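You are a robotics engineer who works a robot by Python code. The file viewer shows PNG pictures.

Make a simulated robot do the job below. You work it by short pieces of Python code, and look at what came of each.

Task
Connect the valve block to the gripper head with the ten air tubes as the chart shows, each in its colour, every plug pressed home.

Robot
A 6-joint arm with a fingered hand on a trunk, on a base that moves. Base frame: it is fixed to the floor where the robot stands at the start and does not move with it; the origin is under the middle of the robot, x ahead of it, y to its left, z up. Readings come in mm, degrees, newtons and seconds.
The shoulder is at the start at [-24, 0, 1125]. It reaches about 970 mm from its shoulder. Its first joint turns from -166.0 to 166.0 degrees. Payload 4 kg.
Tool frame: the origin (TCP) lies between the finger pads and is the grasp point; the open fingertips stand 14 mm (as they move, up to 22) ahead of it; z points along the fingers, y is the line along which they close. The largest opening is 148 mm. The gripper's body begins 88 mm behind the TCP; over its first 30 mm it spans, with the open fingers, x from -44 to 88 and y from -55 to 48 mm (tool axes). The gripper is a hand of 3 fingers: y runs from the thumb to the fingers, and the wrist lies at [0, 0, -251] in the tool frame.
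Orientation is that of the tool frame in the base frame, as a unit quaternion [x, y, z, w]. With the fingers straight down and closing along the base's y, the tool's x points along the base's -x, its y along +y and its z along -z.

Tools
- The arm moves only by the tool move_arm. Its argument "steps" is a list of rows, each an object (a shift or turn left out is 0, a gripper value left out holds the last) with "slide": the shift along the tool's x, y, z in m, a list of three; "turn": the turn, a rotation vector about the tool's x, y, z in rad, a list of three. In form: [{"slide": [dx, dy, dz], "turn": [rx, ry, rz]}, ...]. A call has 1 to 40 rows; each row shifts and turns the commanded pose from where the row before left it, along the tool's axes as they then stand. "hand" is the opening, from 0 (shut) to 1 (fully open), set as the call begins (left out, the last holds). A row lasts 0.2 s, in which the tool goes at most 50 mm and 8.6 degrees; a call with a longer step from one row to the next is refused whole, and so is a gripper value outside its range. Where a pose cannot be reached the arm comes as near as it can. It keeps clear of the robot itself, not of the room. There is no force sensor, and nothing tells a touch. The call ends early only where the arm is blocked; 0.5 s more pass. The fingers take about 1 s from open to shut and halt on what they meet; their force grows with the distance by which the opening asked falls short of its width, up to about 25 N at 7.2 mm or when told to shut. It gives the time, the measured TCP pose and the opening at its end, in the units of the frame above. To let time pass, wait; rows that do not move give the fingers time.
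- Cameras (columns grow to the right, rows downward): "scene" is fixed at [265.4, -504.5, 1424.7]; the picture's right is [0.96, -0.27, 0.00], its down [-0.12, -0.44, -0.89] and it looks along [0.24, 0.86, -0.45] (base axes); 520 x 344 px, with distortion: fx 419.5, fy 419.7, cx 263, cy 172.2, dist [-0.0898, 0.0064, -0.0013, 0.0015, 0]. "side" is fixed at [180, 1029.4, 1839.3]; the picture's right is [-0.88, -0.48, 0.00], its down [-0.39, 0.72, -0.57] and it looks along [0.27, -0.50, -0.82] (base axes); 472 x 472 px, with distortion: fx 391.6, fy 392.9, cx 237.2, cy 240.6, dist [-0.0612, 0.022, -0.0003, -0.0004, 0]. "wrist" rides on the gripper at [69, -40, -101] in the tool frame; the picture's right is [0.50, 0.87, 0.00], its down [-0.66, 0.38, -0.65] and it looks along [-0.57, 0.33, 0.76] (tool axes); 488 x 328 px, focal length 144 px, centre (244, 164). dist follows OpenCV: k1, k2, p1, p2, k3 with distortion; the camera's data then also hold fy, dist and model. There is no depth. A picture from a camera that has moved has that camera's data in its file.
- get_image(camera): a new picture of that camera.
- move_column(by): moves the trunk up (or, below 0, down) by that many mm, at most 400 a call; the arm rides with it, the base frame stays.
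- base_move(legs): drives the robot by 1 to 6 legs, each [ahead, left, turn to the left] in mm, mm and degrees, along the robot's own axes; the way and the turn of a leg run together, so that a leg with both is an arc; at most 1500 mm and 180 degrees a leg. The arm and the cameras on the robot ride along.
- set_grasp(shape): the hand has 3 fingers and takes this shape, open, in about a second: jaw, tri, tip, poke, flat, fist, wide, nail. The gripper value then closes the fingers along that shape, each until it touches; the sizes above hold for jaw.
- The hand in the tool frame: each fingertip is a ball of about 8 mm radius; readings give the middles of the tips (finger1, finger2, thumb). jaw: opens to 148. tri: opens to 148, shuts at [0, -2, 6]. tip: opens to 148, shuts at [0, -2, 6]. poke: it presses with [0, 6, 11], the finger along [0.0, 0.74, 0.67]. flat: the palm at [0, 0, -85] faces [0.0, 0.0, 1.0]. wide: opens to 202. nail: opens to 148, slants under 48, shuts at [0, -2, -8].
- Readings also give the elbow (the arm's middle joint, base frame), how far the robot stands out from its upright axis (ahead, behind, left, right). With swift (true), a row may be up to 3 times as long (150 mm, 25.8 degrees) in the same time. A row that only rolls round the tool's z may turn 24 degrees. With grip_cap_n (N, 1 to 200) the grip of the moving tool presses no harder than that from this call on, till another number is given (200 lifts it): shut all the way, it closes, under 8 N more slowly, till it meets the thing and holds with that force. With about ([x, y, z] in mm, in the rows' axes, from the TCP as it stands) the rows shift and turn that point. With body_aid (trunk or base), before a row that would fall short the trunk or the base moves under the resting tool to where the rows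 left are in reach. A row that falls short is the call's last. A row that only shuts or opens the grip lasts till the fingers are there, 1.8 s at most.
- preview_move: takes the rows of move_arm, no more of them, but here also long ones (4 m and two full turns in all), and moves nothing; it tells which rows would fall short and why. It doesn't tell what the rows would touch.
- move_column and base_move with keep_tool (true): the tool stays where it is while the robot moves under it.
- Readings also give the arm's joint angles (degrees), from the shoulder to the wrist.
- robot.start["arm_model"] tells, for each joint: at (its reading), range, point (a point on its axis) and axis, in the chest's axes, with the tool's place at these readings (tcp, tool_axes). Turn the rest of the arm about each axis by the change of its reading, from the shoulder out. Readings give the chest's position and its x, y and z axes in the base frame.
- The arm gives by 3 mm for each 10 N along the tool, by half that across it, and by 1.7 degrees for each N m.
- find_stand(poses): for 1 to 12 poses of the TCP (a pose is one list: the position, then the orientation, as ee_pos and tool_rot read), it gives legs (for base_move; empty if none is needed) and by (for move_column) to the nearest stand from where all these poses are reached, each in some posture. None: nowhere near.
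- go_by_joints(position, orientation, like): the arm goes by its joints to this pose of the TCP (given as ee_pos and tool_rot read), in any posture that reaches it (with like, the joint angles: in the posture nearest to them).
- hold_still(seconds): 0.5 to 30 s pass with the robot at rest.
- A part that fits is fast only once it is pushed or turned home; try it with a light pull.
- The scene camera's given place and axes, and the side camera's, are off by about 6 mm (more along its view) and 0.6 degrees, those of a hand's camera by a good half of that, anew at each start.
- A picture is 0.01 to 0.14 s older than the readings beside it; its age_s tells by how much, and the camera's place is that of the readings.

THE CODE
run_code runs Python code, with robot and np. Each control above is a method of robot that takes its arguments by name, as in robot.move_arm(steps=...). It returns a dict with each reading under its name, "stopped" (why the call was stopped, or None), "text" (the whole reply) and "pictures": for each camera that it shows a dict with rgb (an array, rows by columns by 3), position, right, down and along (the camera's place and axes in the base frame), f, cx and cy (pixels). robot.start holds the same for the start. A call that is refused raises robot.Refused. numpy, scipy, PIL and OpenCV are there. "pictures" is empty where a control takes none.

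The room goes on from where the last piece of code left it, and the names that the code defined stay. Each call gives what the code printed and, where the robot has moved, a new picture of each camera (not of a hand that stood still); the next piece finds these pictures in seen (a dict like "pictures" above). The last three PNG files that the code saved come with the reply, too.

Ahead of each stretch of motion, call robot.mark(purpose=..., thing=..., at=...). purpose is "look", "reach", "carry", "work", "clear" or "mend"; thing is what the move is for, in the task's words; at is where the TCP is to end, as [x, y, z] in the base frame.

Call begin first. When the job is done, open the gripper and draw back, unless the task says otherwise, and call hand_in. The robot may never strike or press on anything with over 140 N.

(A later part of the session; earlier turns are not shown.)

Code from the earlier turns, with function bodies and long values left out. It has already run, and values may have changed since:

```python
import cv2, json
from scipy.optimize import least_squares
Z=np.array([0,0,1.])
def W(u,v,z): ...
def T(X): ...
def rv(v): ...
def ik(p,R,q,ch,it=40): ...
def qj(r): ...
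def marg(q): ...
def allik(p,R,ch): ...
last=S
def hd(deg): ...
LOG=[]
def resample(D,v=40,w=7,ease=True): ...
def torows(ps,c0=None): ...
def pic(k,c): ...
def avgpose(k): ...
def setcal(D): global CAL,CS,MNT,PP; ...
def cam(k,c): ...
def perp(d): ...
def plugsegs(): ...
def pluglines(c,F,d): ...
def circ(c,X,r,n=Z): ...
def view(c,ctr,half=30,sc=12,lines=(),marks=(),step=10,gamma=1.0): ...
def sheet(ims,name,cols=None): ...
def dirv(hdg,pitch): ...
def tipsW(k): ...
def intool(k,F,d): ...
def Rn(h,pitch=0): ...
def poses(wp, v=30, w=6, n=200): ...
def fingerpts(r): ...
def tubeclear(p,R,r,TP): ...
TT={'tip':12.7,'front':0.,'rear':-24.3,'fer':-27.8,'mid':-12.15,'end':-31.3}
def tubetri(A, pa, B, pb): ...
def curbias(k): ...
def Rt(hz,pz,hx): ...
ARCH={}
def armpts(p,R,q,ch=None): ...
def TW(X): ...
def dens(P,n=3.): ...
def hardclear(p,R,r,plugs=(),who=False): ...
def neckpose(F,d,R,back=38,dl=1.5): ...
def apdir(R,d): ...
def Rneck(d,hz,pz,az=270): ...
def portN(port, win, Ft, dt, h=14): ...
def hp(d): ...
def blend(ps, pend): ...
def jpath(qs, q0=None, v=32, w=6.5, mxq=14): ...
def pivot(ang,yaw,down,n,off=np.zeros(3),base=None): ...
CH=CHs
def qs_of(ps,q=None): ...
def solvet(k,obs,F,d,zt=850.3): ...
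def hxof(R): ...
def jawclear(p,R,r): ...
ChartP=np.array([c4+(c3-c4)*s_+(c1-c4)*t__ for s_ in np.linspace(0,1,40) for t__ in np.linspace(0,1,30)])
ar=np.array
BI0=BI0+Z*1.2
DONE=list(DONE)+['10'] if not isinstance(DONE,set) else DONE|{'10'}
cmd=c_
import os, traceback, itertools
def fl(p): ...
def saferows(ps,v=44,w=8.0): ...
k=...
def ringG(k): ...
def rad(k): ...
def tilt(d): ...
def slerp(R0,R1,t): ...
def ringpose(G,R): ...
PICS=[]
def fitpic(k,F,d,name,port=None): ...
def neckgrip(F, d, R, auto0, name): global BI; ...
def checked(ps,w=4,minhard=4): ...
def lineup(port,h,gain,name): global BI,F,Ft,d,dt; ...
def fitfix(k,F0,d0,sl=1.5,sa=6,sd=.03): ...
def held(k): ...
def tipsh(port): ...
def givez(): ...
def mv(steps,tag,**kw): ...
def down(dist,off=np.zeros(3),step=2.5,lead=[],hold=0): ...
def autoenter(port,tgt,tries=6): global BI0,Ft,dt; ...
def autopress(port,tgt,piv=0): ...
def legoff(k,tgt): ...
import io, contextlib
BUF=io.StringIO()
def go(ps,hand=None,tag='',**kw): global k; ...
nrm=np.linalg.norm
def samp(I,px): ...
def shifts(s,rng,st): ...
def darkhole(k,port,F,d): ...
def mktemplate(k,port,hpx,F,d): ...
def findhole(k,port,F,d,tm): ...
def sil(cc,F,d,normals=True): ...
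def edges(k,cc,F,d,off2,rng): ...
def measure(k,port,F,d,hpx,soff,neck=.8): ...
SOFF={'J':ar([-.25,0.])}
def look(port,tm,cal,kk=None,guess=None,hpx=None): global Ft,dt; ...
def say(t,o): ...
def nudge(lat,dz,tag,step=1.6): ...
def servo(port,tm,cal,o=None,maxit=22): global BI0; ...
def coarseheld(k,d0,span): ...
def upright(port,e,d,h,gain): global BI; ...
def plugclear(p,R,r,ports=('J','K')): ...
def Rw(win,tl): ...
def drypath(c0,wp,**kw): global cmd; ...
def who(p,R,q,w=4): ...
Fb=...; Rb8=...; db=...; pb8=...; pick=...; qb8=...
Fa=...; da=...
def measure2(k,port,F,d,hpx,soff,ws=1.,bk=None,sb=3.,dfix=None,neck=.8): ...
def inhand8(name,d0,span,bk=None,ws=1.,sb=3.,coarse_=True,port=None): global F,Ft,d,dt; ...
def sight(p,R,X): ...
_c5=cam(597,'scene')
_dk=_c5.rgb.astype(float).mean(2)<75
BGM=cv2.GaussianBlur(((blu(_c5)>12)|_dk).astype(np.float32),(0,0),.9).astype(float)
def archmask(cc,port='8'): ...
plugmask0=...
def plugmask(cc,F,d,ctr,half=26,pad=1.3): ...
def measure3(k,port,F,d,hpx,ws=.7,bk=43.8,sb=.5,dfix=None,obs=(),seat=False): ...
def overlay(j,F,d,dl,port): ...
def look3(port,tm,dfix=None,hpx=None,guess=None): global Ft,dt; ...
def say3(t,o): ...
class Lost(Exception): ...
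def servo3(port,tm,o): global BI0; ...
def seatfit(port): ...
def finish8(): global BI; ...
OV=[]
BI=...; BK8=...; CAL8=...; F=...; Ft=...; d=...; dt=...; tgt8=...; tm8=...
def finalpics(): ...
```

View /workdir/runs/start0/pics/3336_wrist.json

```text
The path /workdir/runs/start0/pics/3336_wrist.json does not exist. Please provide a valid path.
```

View /workdir/runs/start0/inJ5.png

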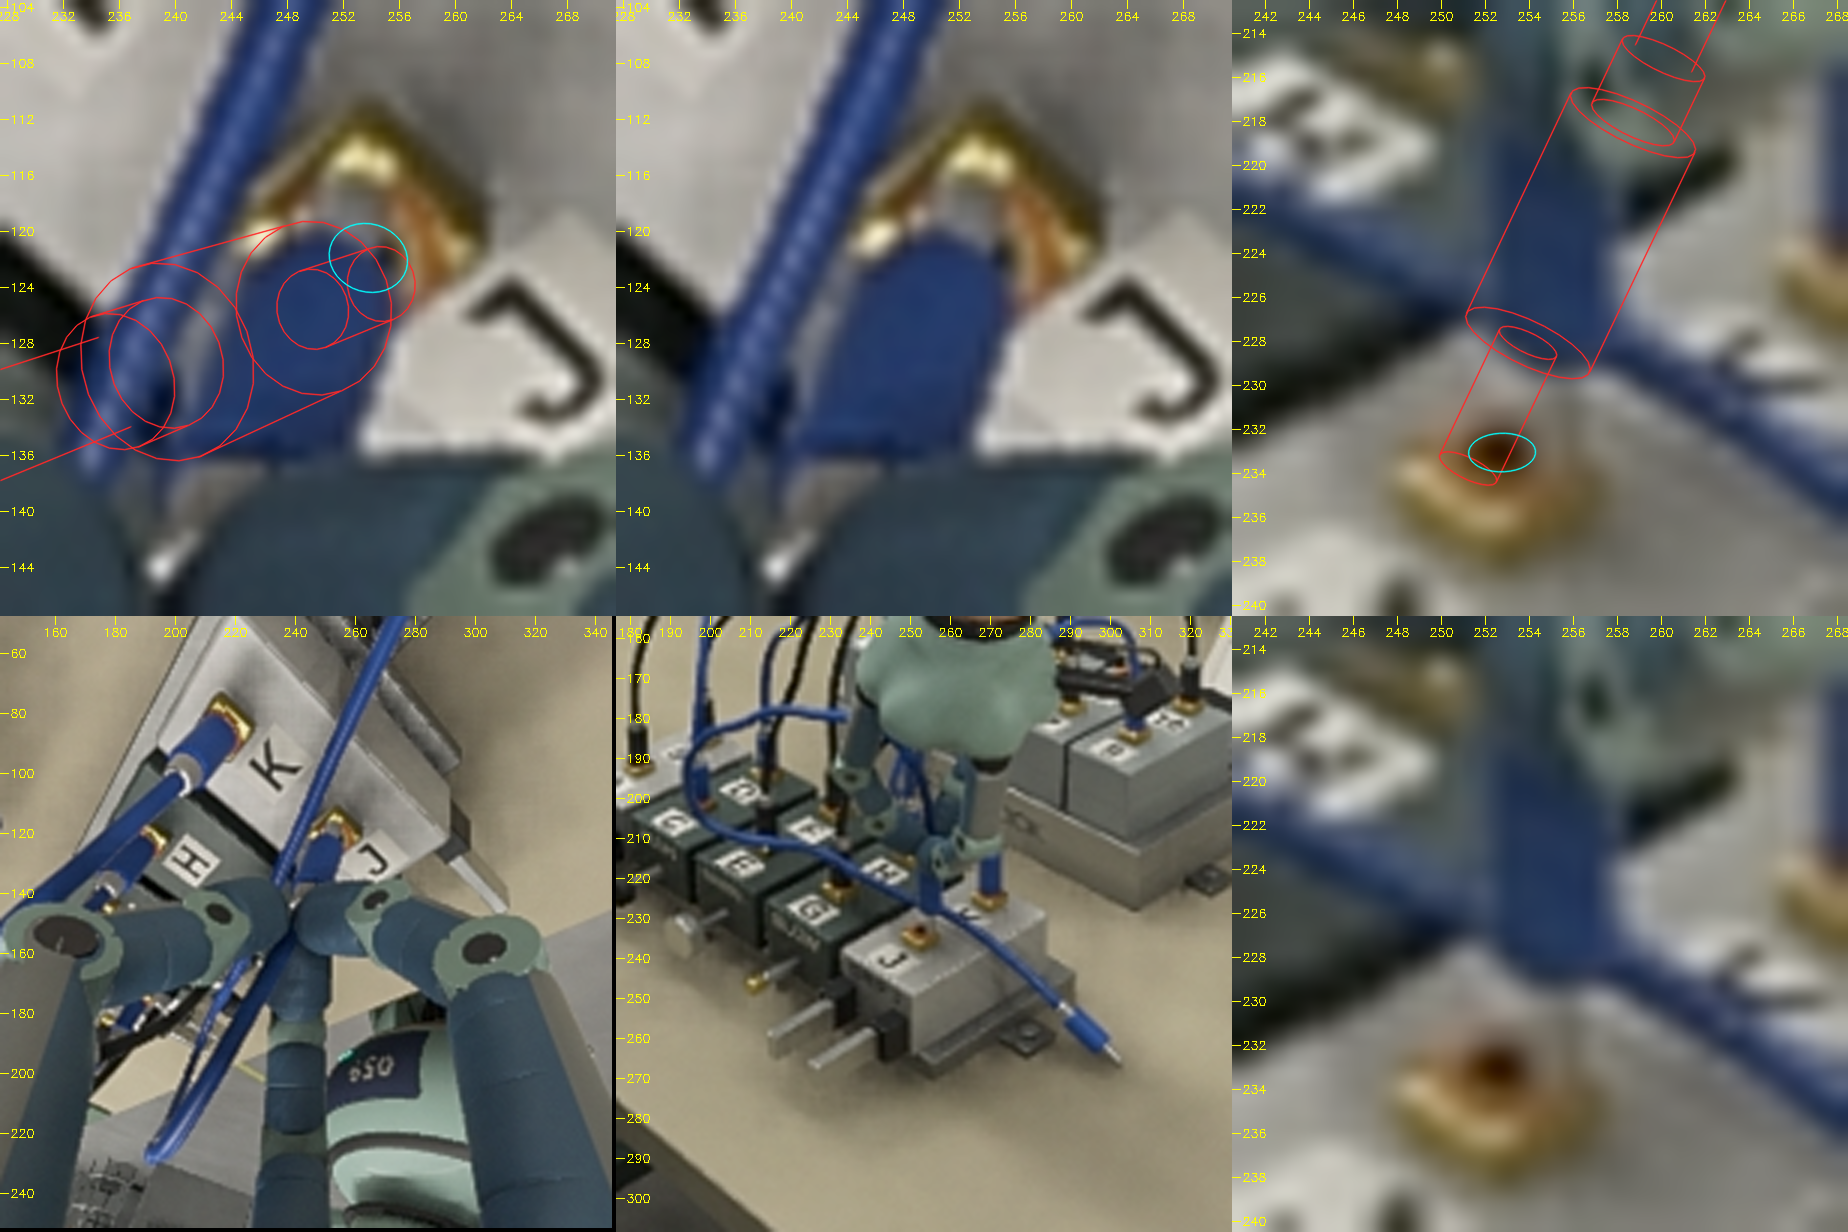

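```python
import inspect as insp_z, traceback as tb_z, cv2 as cv_z
from scipy.interpolate import CubicSpline as CS_z
from scipy.spatial.transform import Rotation as Rot_z
from PIL import Image as Im_z
EZ_z=np.array([0,0,1.]); BUF_z=[]; REC_z=[]; K0_z=k; ST_z={}; NM_z=[0]
TH_z='blue tube 8-J, plug for valve port 8'
A_z=CS_z(np.arange(8),np.array([[738,96,949],[738,96,979],[737,103,1008],[732,112,1037],[720,113,1065],[698,109,1083],[670,100,1090],[642,89,1091]],float))(np.linspace(0,7,140))
def un_z(v):
    v=np.array(v,float); return v/np.linalg.norm(v)
def tl_z(d): return float(np.degrees(np.arccos(np.clip(-d[2],-1,1))))
def put_z(name,s):
    for d_ in ('','/workdir/runs/start0/'):
        try:
            with open(d_+name,'w') as fh: fh.write(s)
        except Exception: pass
def dump_z():
    G=globals(); done=[]; vals={}; parts=['']
    todo=['servo3','look3','measure3','autopress','finish8','finalpics','seatfit','darkhole','mktemplate','findhole','go','checked','nudge','down','mv','held','say3','overlay','servo','sight','who','portN','pivot','fitpic','fitheld']
    def names(co):
        out=list(co.co_names)
        for c in co.co_consts:
            if hasattr(c,'co_names'): out+=names(c)
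        return out
    while todo:
        n=todo.pop(0)
        if n in done or n in vals or n not in G: continue
        v=G[n]
        if insp_z.isfunction(v) and 'site-packages' not in v.__code__.co_filename:
            done.append(n); todo+=names(v.__code__)
            try: s=insp_z.getsource(v)
            except Exception:
                import dis
                s='# %s%s\n'%(n,insp_z.signature(v))+dis.Bytecode(v).dis()[:12000]
            if len(parts[-1])+len(s)>13000: parts.append('')
            parts[-1]+=s+'\n'
        elif isinstance(v,(int,float,tuple,list,dict,np.ndarray)) and n not in ('LOG','OV','last'): vals[n]=repr(v)[:240].replace('\n',' ')
    for i,s in enumerate(parts): put_z('zsrc%d.txt'%i,s)
    put_z('zvals.txt','\n'.join('%s=%s'%x for x in vals.items()))
    return len(parts)
try: BUF_z.append('source files %d'%dump_z())
except Exception: BUF_z.append(tb_z.format_exc()[-500:])

def blue_z(kk):
    im=np.asarray(cam(kk,'wrist').rgb,float)[...,:3]
    if im.max()<=1.5: im=im*255
    return (im[...,2]-np.maximum(im[...,0],im[...,1]))/(im[...,2]+20)
def coarse_z(kk):
    c=cam(kk,'wrist'); p,R=avgpose(kk); x0,x1,y0,y1=240,300,105,134; b0=ST_z['b0']
    S=np.clip((blue_z(kk)[y0:y1,x0:x1]-.58*b0)/(.22*b0),-1,1)
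    s0,s1,rb=max(plugsegs(),key=lambda s:s[2]); D0=ST_z['d0']; a,b=perp(D0); th=np.linspace(0,2*np.pi,20,endpoint=False); best=(-1e9,D0,0.)
    for i in np.arange(-18,18.1,1.):
        for j in np.arange(-18,18.1,1.):
            d=un_z(D0+np.tan(np.radians(i))*a+np.tan(np.radians(j))*b); F=p+R@(ST_z['G']+BK8*d); dw=R@d; e1,e2=perp(dw)
            rg=rb*(np.outer(np.cos(th),e1)+np.outer(np.sin(th),e2)); px=np.asarray(c.proj(np.vstack([F+dw*s0+rg,F+dw*s1+rg])))
            m=np.zeros(((y1-y0)*4,(x1-x0)*4),np.uint8); cv_z.fillConvexPoly(m,cv_z.convexHull(np.round((px-[x0,y0]+.25)*4).astype(np.int32)),1)
            s=float((m.reshape(y1-y0,4,x1-x0,4).mean((1,3))*S).sum()); v=s-(i*i+j*j)/50.
            if v>best[0]: best=(v,d,s)
    return best[1],best[2]
def myhole_z(kk,px,n=8):
    im=np.asarray(cam(kk,'wrist').rgb,float)[...,:3]; ys,xs=np.mgrid[-6:7,-6:7]; rr=np.hypot(xs,ys); rg=((rr>=3)&(rr<=5))*1.; dc=(rr<=1.5)*1.; lum=im.mean(2)
    S=cv_z.filter2D(1.5*(im[...,0]-im[...,2])+lum,-1,rg/rg.sum())-cv_z.filter2D(lum,-1,dc/dc.sum())
    x,y=int(round(px[0])),int(round(px[1])); w=S[y-n:y+n+1,x-n:x+n+1]; i,j=np.unravel_index(w.argmax(),w.shape); y+=i-n; x+=j-n
    sub=lambda a,b,c: float(np.clip(.5*(a-c)/min(a-2*b+c,-1e-6),-.6,.6))
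    return np.array([x+sub(S[y,x-1],S[y,x],S[y,x+1]),y+sub(S[y-1,x],S[y,x],S[y+1,x])]),float(S[y,x])
def Rw_z(win,tau,d):
    d=un_z(d); e1=un_z(EZ_z-d[2]*d); e2=np.cross(d,e1); E1=hd(win); E3=-EZ_z
    R=np.stack([E1,np.cross(E3,E1),E3],1)@np.stack([e1,e2,d],1).T
    return Rot_z.from_rotvec(un_z(np.cross(R[:,2],-EZ_z))*np.radians(tau)).as_matrix()@R
def path_z(R1,tipw,tt,bump=0):
    p0,R0=cmd; t0=p0+R0@tt; t1=tipw-curbias(k); w=Rot_z.from_matrix(R1@R0.T).as_rotvec(); D=[]
    for s in np.linspace(0,1,25):
        R=Rot_z.from_rotvec(w*s).as_matrix()@R0; D.append((t0+(t1-t0)*s+EZ_z*bump*np.sin(np.pi*s)-R@tt,R))
    return resample(D,v=12,w=5)
def los_z(p,R,Xs):
    cp=T(p+R@np.array([69,-40,-101.])); out=[]
    for X in Xs:
        e=T(X)-cp; s=np.clip((A_z-cp)@e/(e@e),0,1); out.append(np.linalg.norm(A_z-cp-np.outer(s,e),axis=1).min()-3)
    return float(min(out))
def choose_z(tgt,wins=range(190,226,5),taus=range(0,21,2)):
    tt=Ft+14*dt; Gt=Ft-BK8*dt; b=curbias(k); out=[]
    try:
        for win in wins:
            for tau in taus:
                R1=Rw_z(win,tau,dt); dw=R1@dt; lo=1e9
                for h in (0,15):
                    t=tgt+EZ_z*h; lo=min(lo,los_z(t-R1@tt,R1,[tgt,t,t-14*dw,t-26*dw]))
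                if lo<3: continue
                ps=path_z(R1,tgt+EZ_z*15,tt)[1::3]+[(tgt+EZ_z*15-R1@tt-b,R1),(tgt-EZ_z*4-R1@tt-b,R1),(tgt+EZ_z*(BK8+8)-R1@Gt-b,R1),(tgt+EZ_z*42-R1@Gt-b,R1)]
                q=qj(last); j3,j5,mm,ok=1e9,0,1e9,True
                for p_,R_ in ps:
                    q,ok=ik(p_,R_,q,CH)
                    if not ok: break
                    j3=min(j3,q[2]); j5=max(j5,abs(q[4])); mm=min(mm,marg(q).min())
                if not ok or j3<19 or mm<1.5: continue
                out.append((float(tau+1.5*max(0,8-lo)+2*max(0,23-j3)+2*max(0,j5-107)+3*max(0,tau-18)),win,tau,lo,float(j3),float(j5),float(mm)))
    except Exception: print(tb_z.format_exc()[-400:])
    out.sort(); print('poses',[tuple(round(x,1) for x in c_) for c_ in out[:4]]); return out
def hover_z(tgt,cands,h=15,purpose='look'):
    tt=Ft+14*dt; opts=([(c_[1],c_[2]) for c_ in cands[:3]]+[(210,16)]) if cands is not None else [None]; first=None; use=None
    for op in opts:
        R1=cmd[1].copy() if op is None else Rw_z(op[0],op[1],dt); rows=path_z(R1,tgt+EZ_z*h,tt,0 if op is None else 3)
        if np.linalg.norm(rows[-1][0]-cmd[0])<1.2 and np.degrees(Rot_z.from_matrix(R1@cmd[1].T).magnitude())<1.5: return
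        if first is None: first=(rows,op)
        try: checked(rows)
        except TypeError: pass
        except Exception as e: print('refused',op,str(e)[:200]); continue
        use=(rows,op); break
    rows,op=use or first; print('hover',op,len(rows),'rows')
    robot.mark(purpose=purpose,thing=TH_z,at=[float(x) for x in rows[-1][0]])
    if 'tag' in insp_z.signature(GO0_z).parameters: go(rows,tag='turn8')
    else: go(rows)
def acquire_z(tgt):
    global Ft,dt
    p,R=avgpose(k); c=cam(k,'wrist'); dg=un_z(dt); Fg=p+R@Ft
    if ST_z.get('s641',0)>20:
        dn,sc=coarse_z(k); print('coarse',k,'score %.0f'%sc,dn.round(3))
        if sc<10: return None
        dg=un_z(ST_z['d0']+dn-ST_z['d641']); Fg=p+R@(ST_z['G']+BK8*dg)
    dg=R@dg; m=measure3(k,'8',Fg,dg,None,ws=0,bk=BK8,sb=.6); Fh,dh=m[0],m[1]; dev=float(np.linalg.norm(c.proj(Fh)-c.proj(Fg)))
    if dev>3.5: Fh,dh=Fg,dg
    Ft=R.T@(Fh-p); dt=un_z(R.T@dh); REC_z.append((k,{'F':Fh.copy(),'d':dh.copy(),'hole':tgt.copy()}))
    a,b,h=c.proj(Fh-10*dh),c.proj(Fh+14*dh),c.proj(tgt); s=np.clip((h-a)@(b-a)/((b-a)@(b-a)),0,1); gap=float(np.linalg.norm(h-a-s*(b-a)))
    print('acq',k,'dev %.1f gap %.1f tilt %.1f'%(dev,gap,tl_z(dh)),'tip',(T(Fh+14*dh)-T(tgt)).round(1),'Ft',Ft.round(1),'dt',dt.round(3),str(m[2:])[:160])
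    return Fh,dh,gap,tl_z(dh)
def main_z():
    global Ft,dt,tm8,tgt8,o8
    try: good=np.linalg.norm(np.array(Ft)-[15.95,22.32,40.24])<1 and np.linalg.norm(np.array(dt)-[.42,.54,.73])<.03
    except Exception: good=False
    if not good: Ft=np.array([15.95,22.32,40.24]); dt=np.array([.42,.54,.733])
    Ft=np.array(Ft,float); dt=un_z(dt); ST_z['d0']=dt.copy(); ST_z['G']=Ft-BK8*dt; ST_z['hoff']=np.zeros(2)
    c=cam(642,'wrist'); r=c.ray(np.array([280,120.3])); H=c.p+r*(PP['8'][2]-c.p[2])/r[2]
    tgt=PP['8']+(.7*(H-PP['8']) if np.linalg.norm(H-PP['8'])<6 else 0); ST_z['tgt']=tgt
    print('k',k,'good',good,'hole642',(T(H)-T(PP['8'])).round(1),'R check %.1f'%np.degrees(Rot_z.from_matrix(Rw_z(240,0,dt)@cmd[1].T).magnitude()))
    try:
        ST_z['b0']=max(.2,float(np.median(blue_z(641)[128:133,263:269]))); ST_z['d641'],ST_z['s641']=coarse_z(641)
        ST_z['hoff']=np.clip(np.array([280,120.3])-myhole_z(642,[280,120.3])[0],-1,1); print('641',ST_z['b0'],ST_z['d641'].round(3),ST_z['s641'],'hoff',ST_z['hoff'].round(2))
    except Exception: print(tb_z.format_exc()[-400:])
    hover_z(tgt,choose_z(tgt)); o=None
    for run_ in range(2):
        a=acquire_z(tgt)
        if a is None and run_==0:
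            hover_z(tgt,choose_z(tgt,[195,200],[18,20])); a=acquire_z(tgt)
        if a is None: print('plug not seen'); return
        cs=choose_z(tgt); tl=a[3]
        if cs and ((tl>19 and cs[0][2]<=tl-2) or cs[0][2]<=tl-6): hover_z(tgt,cs,16,'carry'); a=acquire_z(tgt)
        elif a[2]<5.5: hover_z(tgt,None,18); a=acquire_z(tgt)
        if a is None: print('plug not seen'); return
        Fh,dh=a[:2]; hpx,sc=darkhole(k,'8',Fh,dh); hpx=np.array(hpx,float); pred=cam(k,'wrist').proj(tgt)
        try:
            mh,ms=myhole_z(k,pred); mh=mh+ST_z['hoff']; print('hole',hpx.round(1),sc,'mine',mh.round(1),round(ms),'pred',pred.round(1))
            if np.linalg.norm(hpx-mh)>1.8 and np.linalg.norm(mh-pred)<np.linalg.norm(hpx-pred): hpx=mh
        except Exception: print(tb_z.format_exc()[-300:])
        o=look3('8',None,hpx=hpx,guess=(Fh,dh)); print('o',{n:(np.round(v,2).tolist() if isinstance(v,(np.ndarray,float)) and np.size(v)<7 else str(v)[:30]) for n,v in o.items()})
        tm8=mktemplate(k,'8',hpx,o['F'],o['d'])
        robot.mark(purpose='carry',thing=TH_z,at=[float(x) for x in tgt+EZ_z*58])
        n0=len(LOG); o=servo3('8',tm8,o)
        if o is not None or len(LOG)-n0>=8 or run_: break
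        if len(LOG)==n0: break
        hover_z(tgt,None,15,'mend')
    o8=o
    if o is None: print('NOT IN'); return
    F,d,H=o['F'],o['d'],o['hole']; lat=np.linalg.norm((F-H)[:2]); h=F[2]-H[2]; tgt8=PP['8']+.7*(H-PP['8'])*np.array([1,1,0])
    print('after servo lat %.1f h %.1f tilt %.1f'%(lat,h,tl_z(d)))
    if lat>4 or h>12.5 or tl_z(d)>14: print('DOUBT, no press'); return
    robot.mark(purpose='work',thing=TH_z,at=[float(x) for x in tgt8+EZ_z*45])
    ST_z['press']=autopress('8',tgt8,piv=float(np.clip(tl_z(cmd[1][:,2])-18,0,10))); print('PRESS ->',ST_z['press'])
def tile_z(c,ctr,half,sc,lines,txt=''):
    try: a=np.array(view(c,ctr,half,sc,lines,gamma=.8,step=4))[...,:3].astype(np.uint8)
    except Exception:
        x,y=int(round(ctr[0]))-half,int(round(ctr[1]))-half; a=np.asarray(c.rgb)[y:y+2*half,x:x+2*half,:3].astype(np.uint8)
    a=np.ascontiguousarray(cv_z.resize(np.ascontiguousarray(a),(384,384),interpolation=cv_z.INTER_CUBIC))
    if txt: cv_z.putText(a,txt,(14,372),0,.7,(255,255,0),2)
    return a
def pics_z(k0,pre):
    ks=[j for j in range(k0,len(LOG)) if 'wrist' in LOG[j]['pics']]; rc=dict(REC_z); L=[]
    for j in ks:
        try:
            e=LOG[j]; p,R=avgpose(j); s='%d %s tips%s cmd%s b%s z%s q%s'%(j,e['tag'],(T(tipsW(j).mean(0))-T(PP['8'])).round(1),(T(e['cmd'][0])-T(PP['8'])).round(1),(T(p)-T(e['cmd'][0])).round(1),hp(R[:,2]),qj(e['r']).round())
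            if j in rc:
                o=rc[j]; c=cam(j,'wrist'); s+='\n    tip-hole%s d%s Ft%s dt%s Fpx%s tippx%s holepx%s hole%s'%((T(o['F']+14*o['d'])-T(o['hole'])).round(1),hp(o['d']),(R.T@(o['F']-p)).round(1),(R.T@o['d']).round(3),c.proj(o['F']).round(1),c.proj(o['F']+14*o['d']).round(1),c.proj(o['hole']).round(1),(T(o['hole'])-T(PP['8'])).round(1))
            L.append(s)
        except Exception as ex: L.append('%d %s'%(j,ex))
    put_z(pre+'frames.txt','\n'.join(L))
    for n,i in enumerate(range(0,len(ks),5)):
        cols=[]
        for j in ks[i:i+5]:
            col=[]
            for nm,half,sc in (('wrist',16,12),('scene',12,16)):
                try:
                    c=cam(j,nm); o=rc.get(j); ctr=c.proj(PP['8']+EZ_z*8) if nm=='wrist' else np.array([304.,160.])
                    ln=(pluglines(c,o['F'],o['d'])+[circ(c,o['hole'],3.3)]) if o else pluglines(c,PP['8'],-EZ_z)
                    col+=[tile_z(c,ctr,half,sc,ln,'%d %s%s'%(j,LOG[j]['tag'],'' if o else ' (home)')),tile_z(c,ctr,half,sc,[])]
                except Exception: col+=[np.zeros((384,384,3),np.uint8)]*2
            cols.append(np.vstack(col))
        Im_z.fromarray(np.hstack(cols)).save('%sw%d.png'%(pre,n))
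    j=ks[-1]; big=lambda a: cv_z.resize(np.ascontiguousarray(np.asarray(a)[...,:3].astype(np.uint8)),(640,640),interpolation=cv_z.INTER_CUBIC)
    Im_z.fromarray(np.hstack([big(pic(j,'wrist')[50:210,180:340]),big(pic(j,'scene')[90:210,245:365]),big(pic(j,'side')[150:270,160:280])])).save(pre+'end.png')
LOOK0_z=look3; GO0_z=go; PR0_z=print
def look3(*a,**kw):
    o_=LOOK0_z(*a,**kw)
    try: REC_z.append((k,{n:np.array(o_[n],float) for n in ('F','d','hole')}))
    except Exception: pass
    return o_
def go(ps,*a,**kw):
    bad=None
    try:
        NM_z[0]+=1; X=T(ps[-1][0])-T(PP['8'])
        if np.abs(X[:2]).max()>55 or not 15<X[2]<135 or NM_z[0]>70: bad=X
    except Exception: pass
    if bad is not None: raise RuntimeError('guard %s'%bad)
    return GO0_z(ps,*a,**kw)
def print(*a,**kw):
    BUF_z.append(' '.join(str(x) for x in a)); put_z('zlog.txt','\n'.join(BUF_z))
try:
    try: main_z()
    except Exception: print(tb_z.format_exc()[-1500:])
    try: finalpics()
    except Exception: print(tb_z.format_exc()[-300:])
    try: pics_z(K0_z,'z')
    except Exception: print(tb_z.format_exc()[-500:])
finally:
    look3=LOOK0_z; go=GO0_z; print=PR0_z
OUT_z='\n'.join(BUF_z)
print(OUT_z if len(OUT_z)<5600 else OUT_z[:2000]+'\n...\n'+OUT_z[-3500:]); print('frames',K0_z,len(LOG)-1)
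```

```text
source files 4
k 642 good True hole642 [-0.  -1.1  0. ] R check 0.0
641 0.4485981308411215 [0.39 0.56 0.73] 88.00857378901365 hoff [0.1 0.2]
poses [(16.0, 210, 16, 8.7, 24.3, 106.6, 8.4), (18.0, 205, 18, 11.8, 23.8, 106.7, 8.3), (18.1, 215, 14, 5.3, 26.7, 105.4, 9.6), (18.8, 210, 18, 7.5, 30.8, 102.1, 12.9)]
rows 9 hard 36 dq 3 marg 9 j5 98 tubes [7, 13, 13, 21, 23] [ 10.  59.  28. -16. 106.  -4.] every row is in reach
fingertips at the last pose, as now be
hover (210, 16) 9 rows
t=1340.7 stop: None TCP(uvz) [ 729.46   39.12 1027.7 ] err(uvz) [ 6.81 -0.92 -1.04] rot [-0.19 -0.24 -0.32] w 2.2 [[5.8, 4.2, 4.7], [-9.9, 5.9, 7.1], [0.2, -10.9, 7.2]] q [ 10.  59.  28. -16. 106.  -3.]
coarse 643 score 79 [0.38 0.57 0.73]
acq 643 dev 0.4 gap 8.4 tilt 16.3 tip [ 1.2 -0.2 17. ] Ft [15.9 22.7 40. ] dt [0.42 0.54 0.73] (array([0., 0., 0.]), (19, 0, 0.15, 0))
poses [(16.0, 210, 16, 8.5, 25.1, 106.2, 8.8), (18.0, 205, 18, 11.6, 24.6, 106.3, 8.7), (18.5, 215, 14, 5.0, 27.4, 104.9, 10.1), (19.1, 210, 18, 7.2, 31.4, 101.8, 13.2)]
hole [278.6 117.7] 66.7902514796336 mine [278.6 117.7] 225 pred [278.5 117.7]
o {'e': [1.59, 0.5, 17.27], 'm0': [6.77, -9.01, 0.0], 'F': [621.74, 396.27, 980.41], 'd': [0.15, 0.25, -0.96], 'px': [274.79, 125.2], 'fpx': [266.97, 130.88], 'q': '(17, 16, 0.12, 0.16)', 'hq': 'None', 'ok': 'True', 'hpx': [278.59, 117.65], 'back': 43.66, 'D': 17.47, 'vw': [-0.46, 0.89, 0.0], 'hole': [622.69, 399.17, 949.73]}
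643 air e [1.6, -0.3, 17.3] m0 [1.5, -11.2] (30, -73) bk43.7 D17.5 pb0.00 (17,16,0.12,0.16) None
t=1342.6 stop: None TCP(uvz) [ 727.21   40.61 1014.  ] err(uvz) [ 6.97  0.68 -0.88] rot [-0.18 -0.22 -0.23] w 2.2 [[5.8, 4.2, 4.7], [-9.9, 5.9, 7.1], [0.2, -10.9, 7.2]] q [ 10.  58.  33. -16. 102.  -2.]
644 air e [-0.9, 0.1, 2.9] m0 [-0.9, -1.7] (28, -73) bk43.8 D10.2 pb0.00 (19,9,0.14,0.03) (26, 0.78)
t=1343.7 stop: None TCP(uvz) [ 726.22   41.51 1008.4 ] err(uvz) [ 5.9   1.93 -1.81] rot [-0.18 -0.22 -0.23] w 2.2 [[5.8, 4.2, 4.7], [-9.9, 5.9, 7.1], [0.2, -10.9, 7.2]] q [ 10.  58.  34. -16. 102.  -2.]
645 touch hv-1.8 g-0.2 e [-1.1, -0.2, -1.1] m0 [-1.1, 0.5] (27, -73) bk43.5 D8.3 pb0.01 (19,13,0.1,0.3) (29, 0.72)
t=1344.3 stop: None TCP(uvz) [ 725.77   40.5  1007.2 ] err(uvz) [ 5.45  0.92 -1.81] rot [-0.18 -0.22 -0.23] w 2.2 [[5.8, 4.2, 4.7], [-9.9, 5.9, 7.1], [0.2, -10.9, 7.2]] q [ 10.  58.  34. -16. 101.  -2.]
646 touch hv-3.0 g-0.3 e [-0.3, -0.4, -1.9] m0 [-0.3, 0.8] (26, -72) bk43.1 D8.1 pb0.21 (18,16,0.15,0.29) (31, 0.72)
t=1345.7 stop: None TCP(uvz) [ 730.1    40.25 1007.3 ] err(uvz) [ 5.39 -1.71 -1.21] rot [-0.18 -0.22 -0.23] w 2.2 [[5.8, 4.2, 4.7], [-9.9, 5.9, 7.1], [0.2, -10.9, 7.2]] q [ 10.  59.  31. -16. 103.  -2.]
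647 catch hv-3.5 g-0.1 e [-0.4, -0.8, -3.2] m0 [-0.3, 1.3] (29, -76) bk42.6 D7.7 pb2.09 (18,13,0.08,0.33) (30, 0.7)
t=1348.1 stop: None TCP(uvz) [ 741.83   48.69 1006.9 ] err(uvz) [ 4.47 -0.41 -1.18] rot [ 0.11  0.18 -0.32] w 2.5 [[7.2, 4.7, 5.4], [-9.9, 5.9, 7.1], [0.2, -10.9, 7.2]] q [ 10.  60.  29. -13. 102.  -2.]
648 upright hv-4.1 g0.8 e [-0.2, -0.6, -5.1] m0 [0.2, 2.7] (229, -87) bk43.2 D4.5 pb10.98 (19,16,0.2,0.17) (34, 0.67)
t=1348.7 stop: None TCP(uvz) [ 742.71   48.42 1004.9 ] err(uvz) [ 5.36 -0.68  0.02] rot [ 0.11  0.18 -0.32] w 2.6 [[7.2, 4.7, 5.4], [-9.9, 5.9, 7.1], [-0.5, -10.3, 7.2]] q [ 10.  60.  29. -13. 101.  -2.]
649 in hv-7.3 g1.2 e [-0.2, -0.3, -7.5] m0 [0.4, 4.6] (228, -87) bk42.7 D3.1 pb11.21 (19,16,0.17,0.22) (33, 0.56)
after servo lat 0.6 h 6.5 tilt 3.1
t=1349.7 stop: None TCP(uvz) [739.87  47.84 998.2 ] err(uvz) [3.96 0.66 1.32] rot [-0.02 -0.03 -0.21] w 3.3 [[7.2, 4.7, 5.4], [-10.0, 5.9, 6.5], [-0.5, -10.3, 7.2]] q [ 10.  59.  32. -13. 100.  -2.]
push tips [-0.2  1.2 43.1] r 10.2 give 2.2
t=1350.9 stop: None TCP(uvz) [742.52  46.24 995.7 ] err(uvz) [6.9  0.5  4.66] rot [-0.2  -0.11 -0.17] w 3.3 [[6.3, 2.5, 5.3], [-8.5, 4.5, 6.3], [0.5, -9.9, 5.5]] q [ 11.  53.  43. -10.  90.  -2.]
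pivot tips [ 1.3  0.3 40.8] r 8.8 give 5.2
t=1351.7 stop: None TCP(uvz) [740.89  46.81 992.5 ] err(uvz) [5.95 1.63 5.46] rot [ 0.06 -0.37 -0.12] w 3.3 [[4.9, 2.6, 4.2], [-8.5, 4.5, 6.3], [0.5, -9.9, 5.5]] q [ 11.  53.  44. -10.  89.  -2.]
press tips [ 0.2  0.1 37.8] r 8.5 give 5.8
t=1352.6 stop: None TCP(uvz) [740.78  44.58 991.5 ] err(uvz) [ 5.95 -0.22  9.7 ] rot [-0.05 -0.43 -0.19] w 4.9 [[4.7, 1.8, 4.5], [-8.9, 5.1, 4.7], [0.5, -9.9, 5.5]] q [ 11.  53.  43. -10.  89.  -2.]
press tips [ 0.5 -0.8 37.3] r 8.5 give 10.0
  seat fit (19, 15, 0.14, 0.24) 37 0.43
seat -0.4
t=1353.8 stop: None TCP(uvz) [739.12  45.28 995.9 ] err(uvz) [ 4.29  0.49 -1.43] rot [ 0.02 -0.01 -0.14] w 3.1 [[4.7, 1.8, 4.5], [-9.3, 4.9, 6.6], [0.5, -9.9, 5.5]] q [ 12.  53.  44. -10.  90.  -2.]
pull tips [-1.6 -1.3 41.7] r 8.6 give -0.5
t=1354.7 stop: None TCP(uvz) [739.88  45.42 997.1 ] err(uvz) [ 5.05  0.63 -2.63] rot [ 0.02 -0.01 -0.14] w 1.5 [[4.7, 2.4, 4.2], [-8.5, 4.9, 6.1], [0.3, -9.2, 5.9]] q [ 12.  53.  43. -10.  90.  -2.]
pull tips [-0.7 -1.1 43.2] r 8.2 give -1.5
t=1355.7 stop: None TCP(uvz) [740.42  44.55 998.3 ] err(uvz) [ 5.6  -0.25 -3.23] rot [ 0.17  0.19 -0.17] w 1.2 [[4.7, 2.4, 4.2], [-8.5, 4.9, 6.1], [-0.8, -7.6, 5.5]] q [ 12.  53.  43. -10.  91.  -2.]
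pull tips [ 0.5 -1.9 44. ] r 7.7 give -2.5
  seat fit (22, 15, 0.16, 0.22) 25 0.42
seat after pull 0.2
PRESS -> True
frames 642 656
at 1356 s; pictures: scene, wrist, side, zw1.png, zw2.png, zend.png
```

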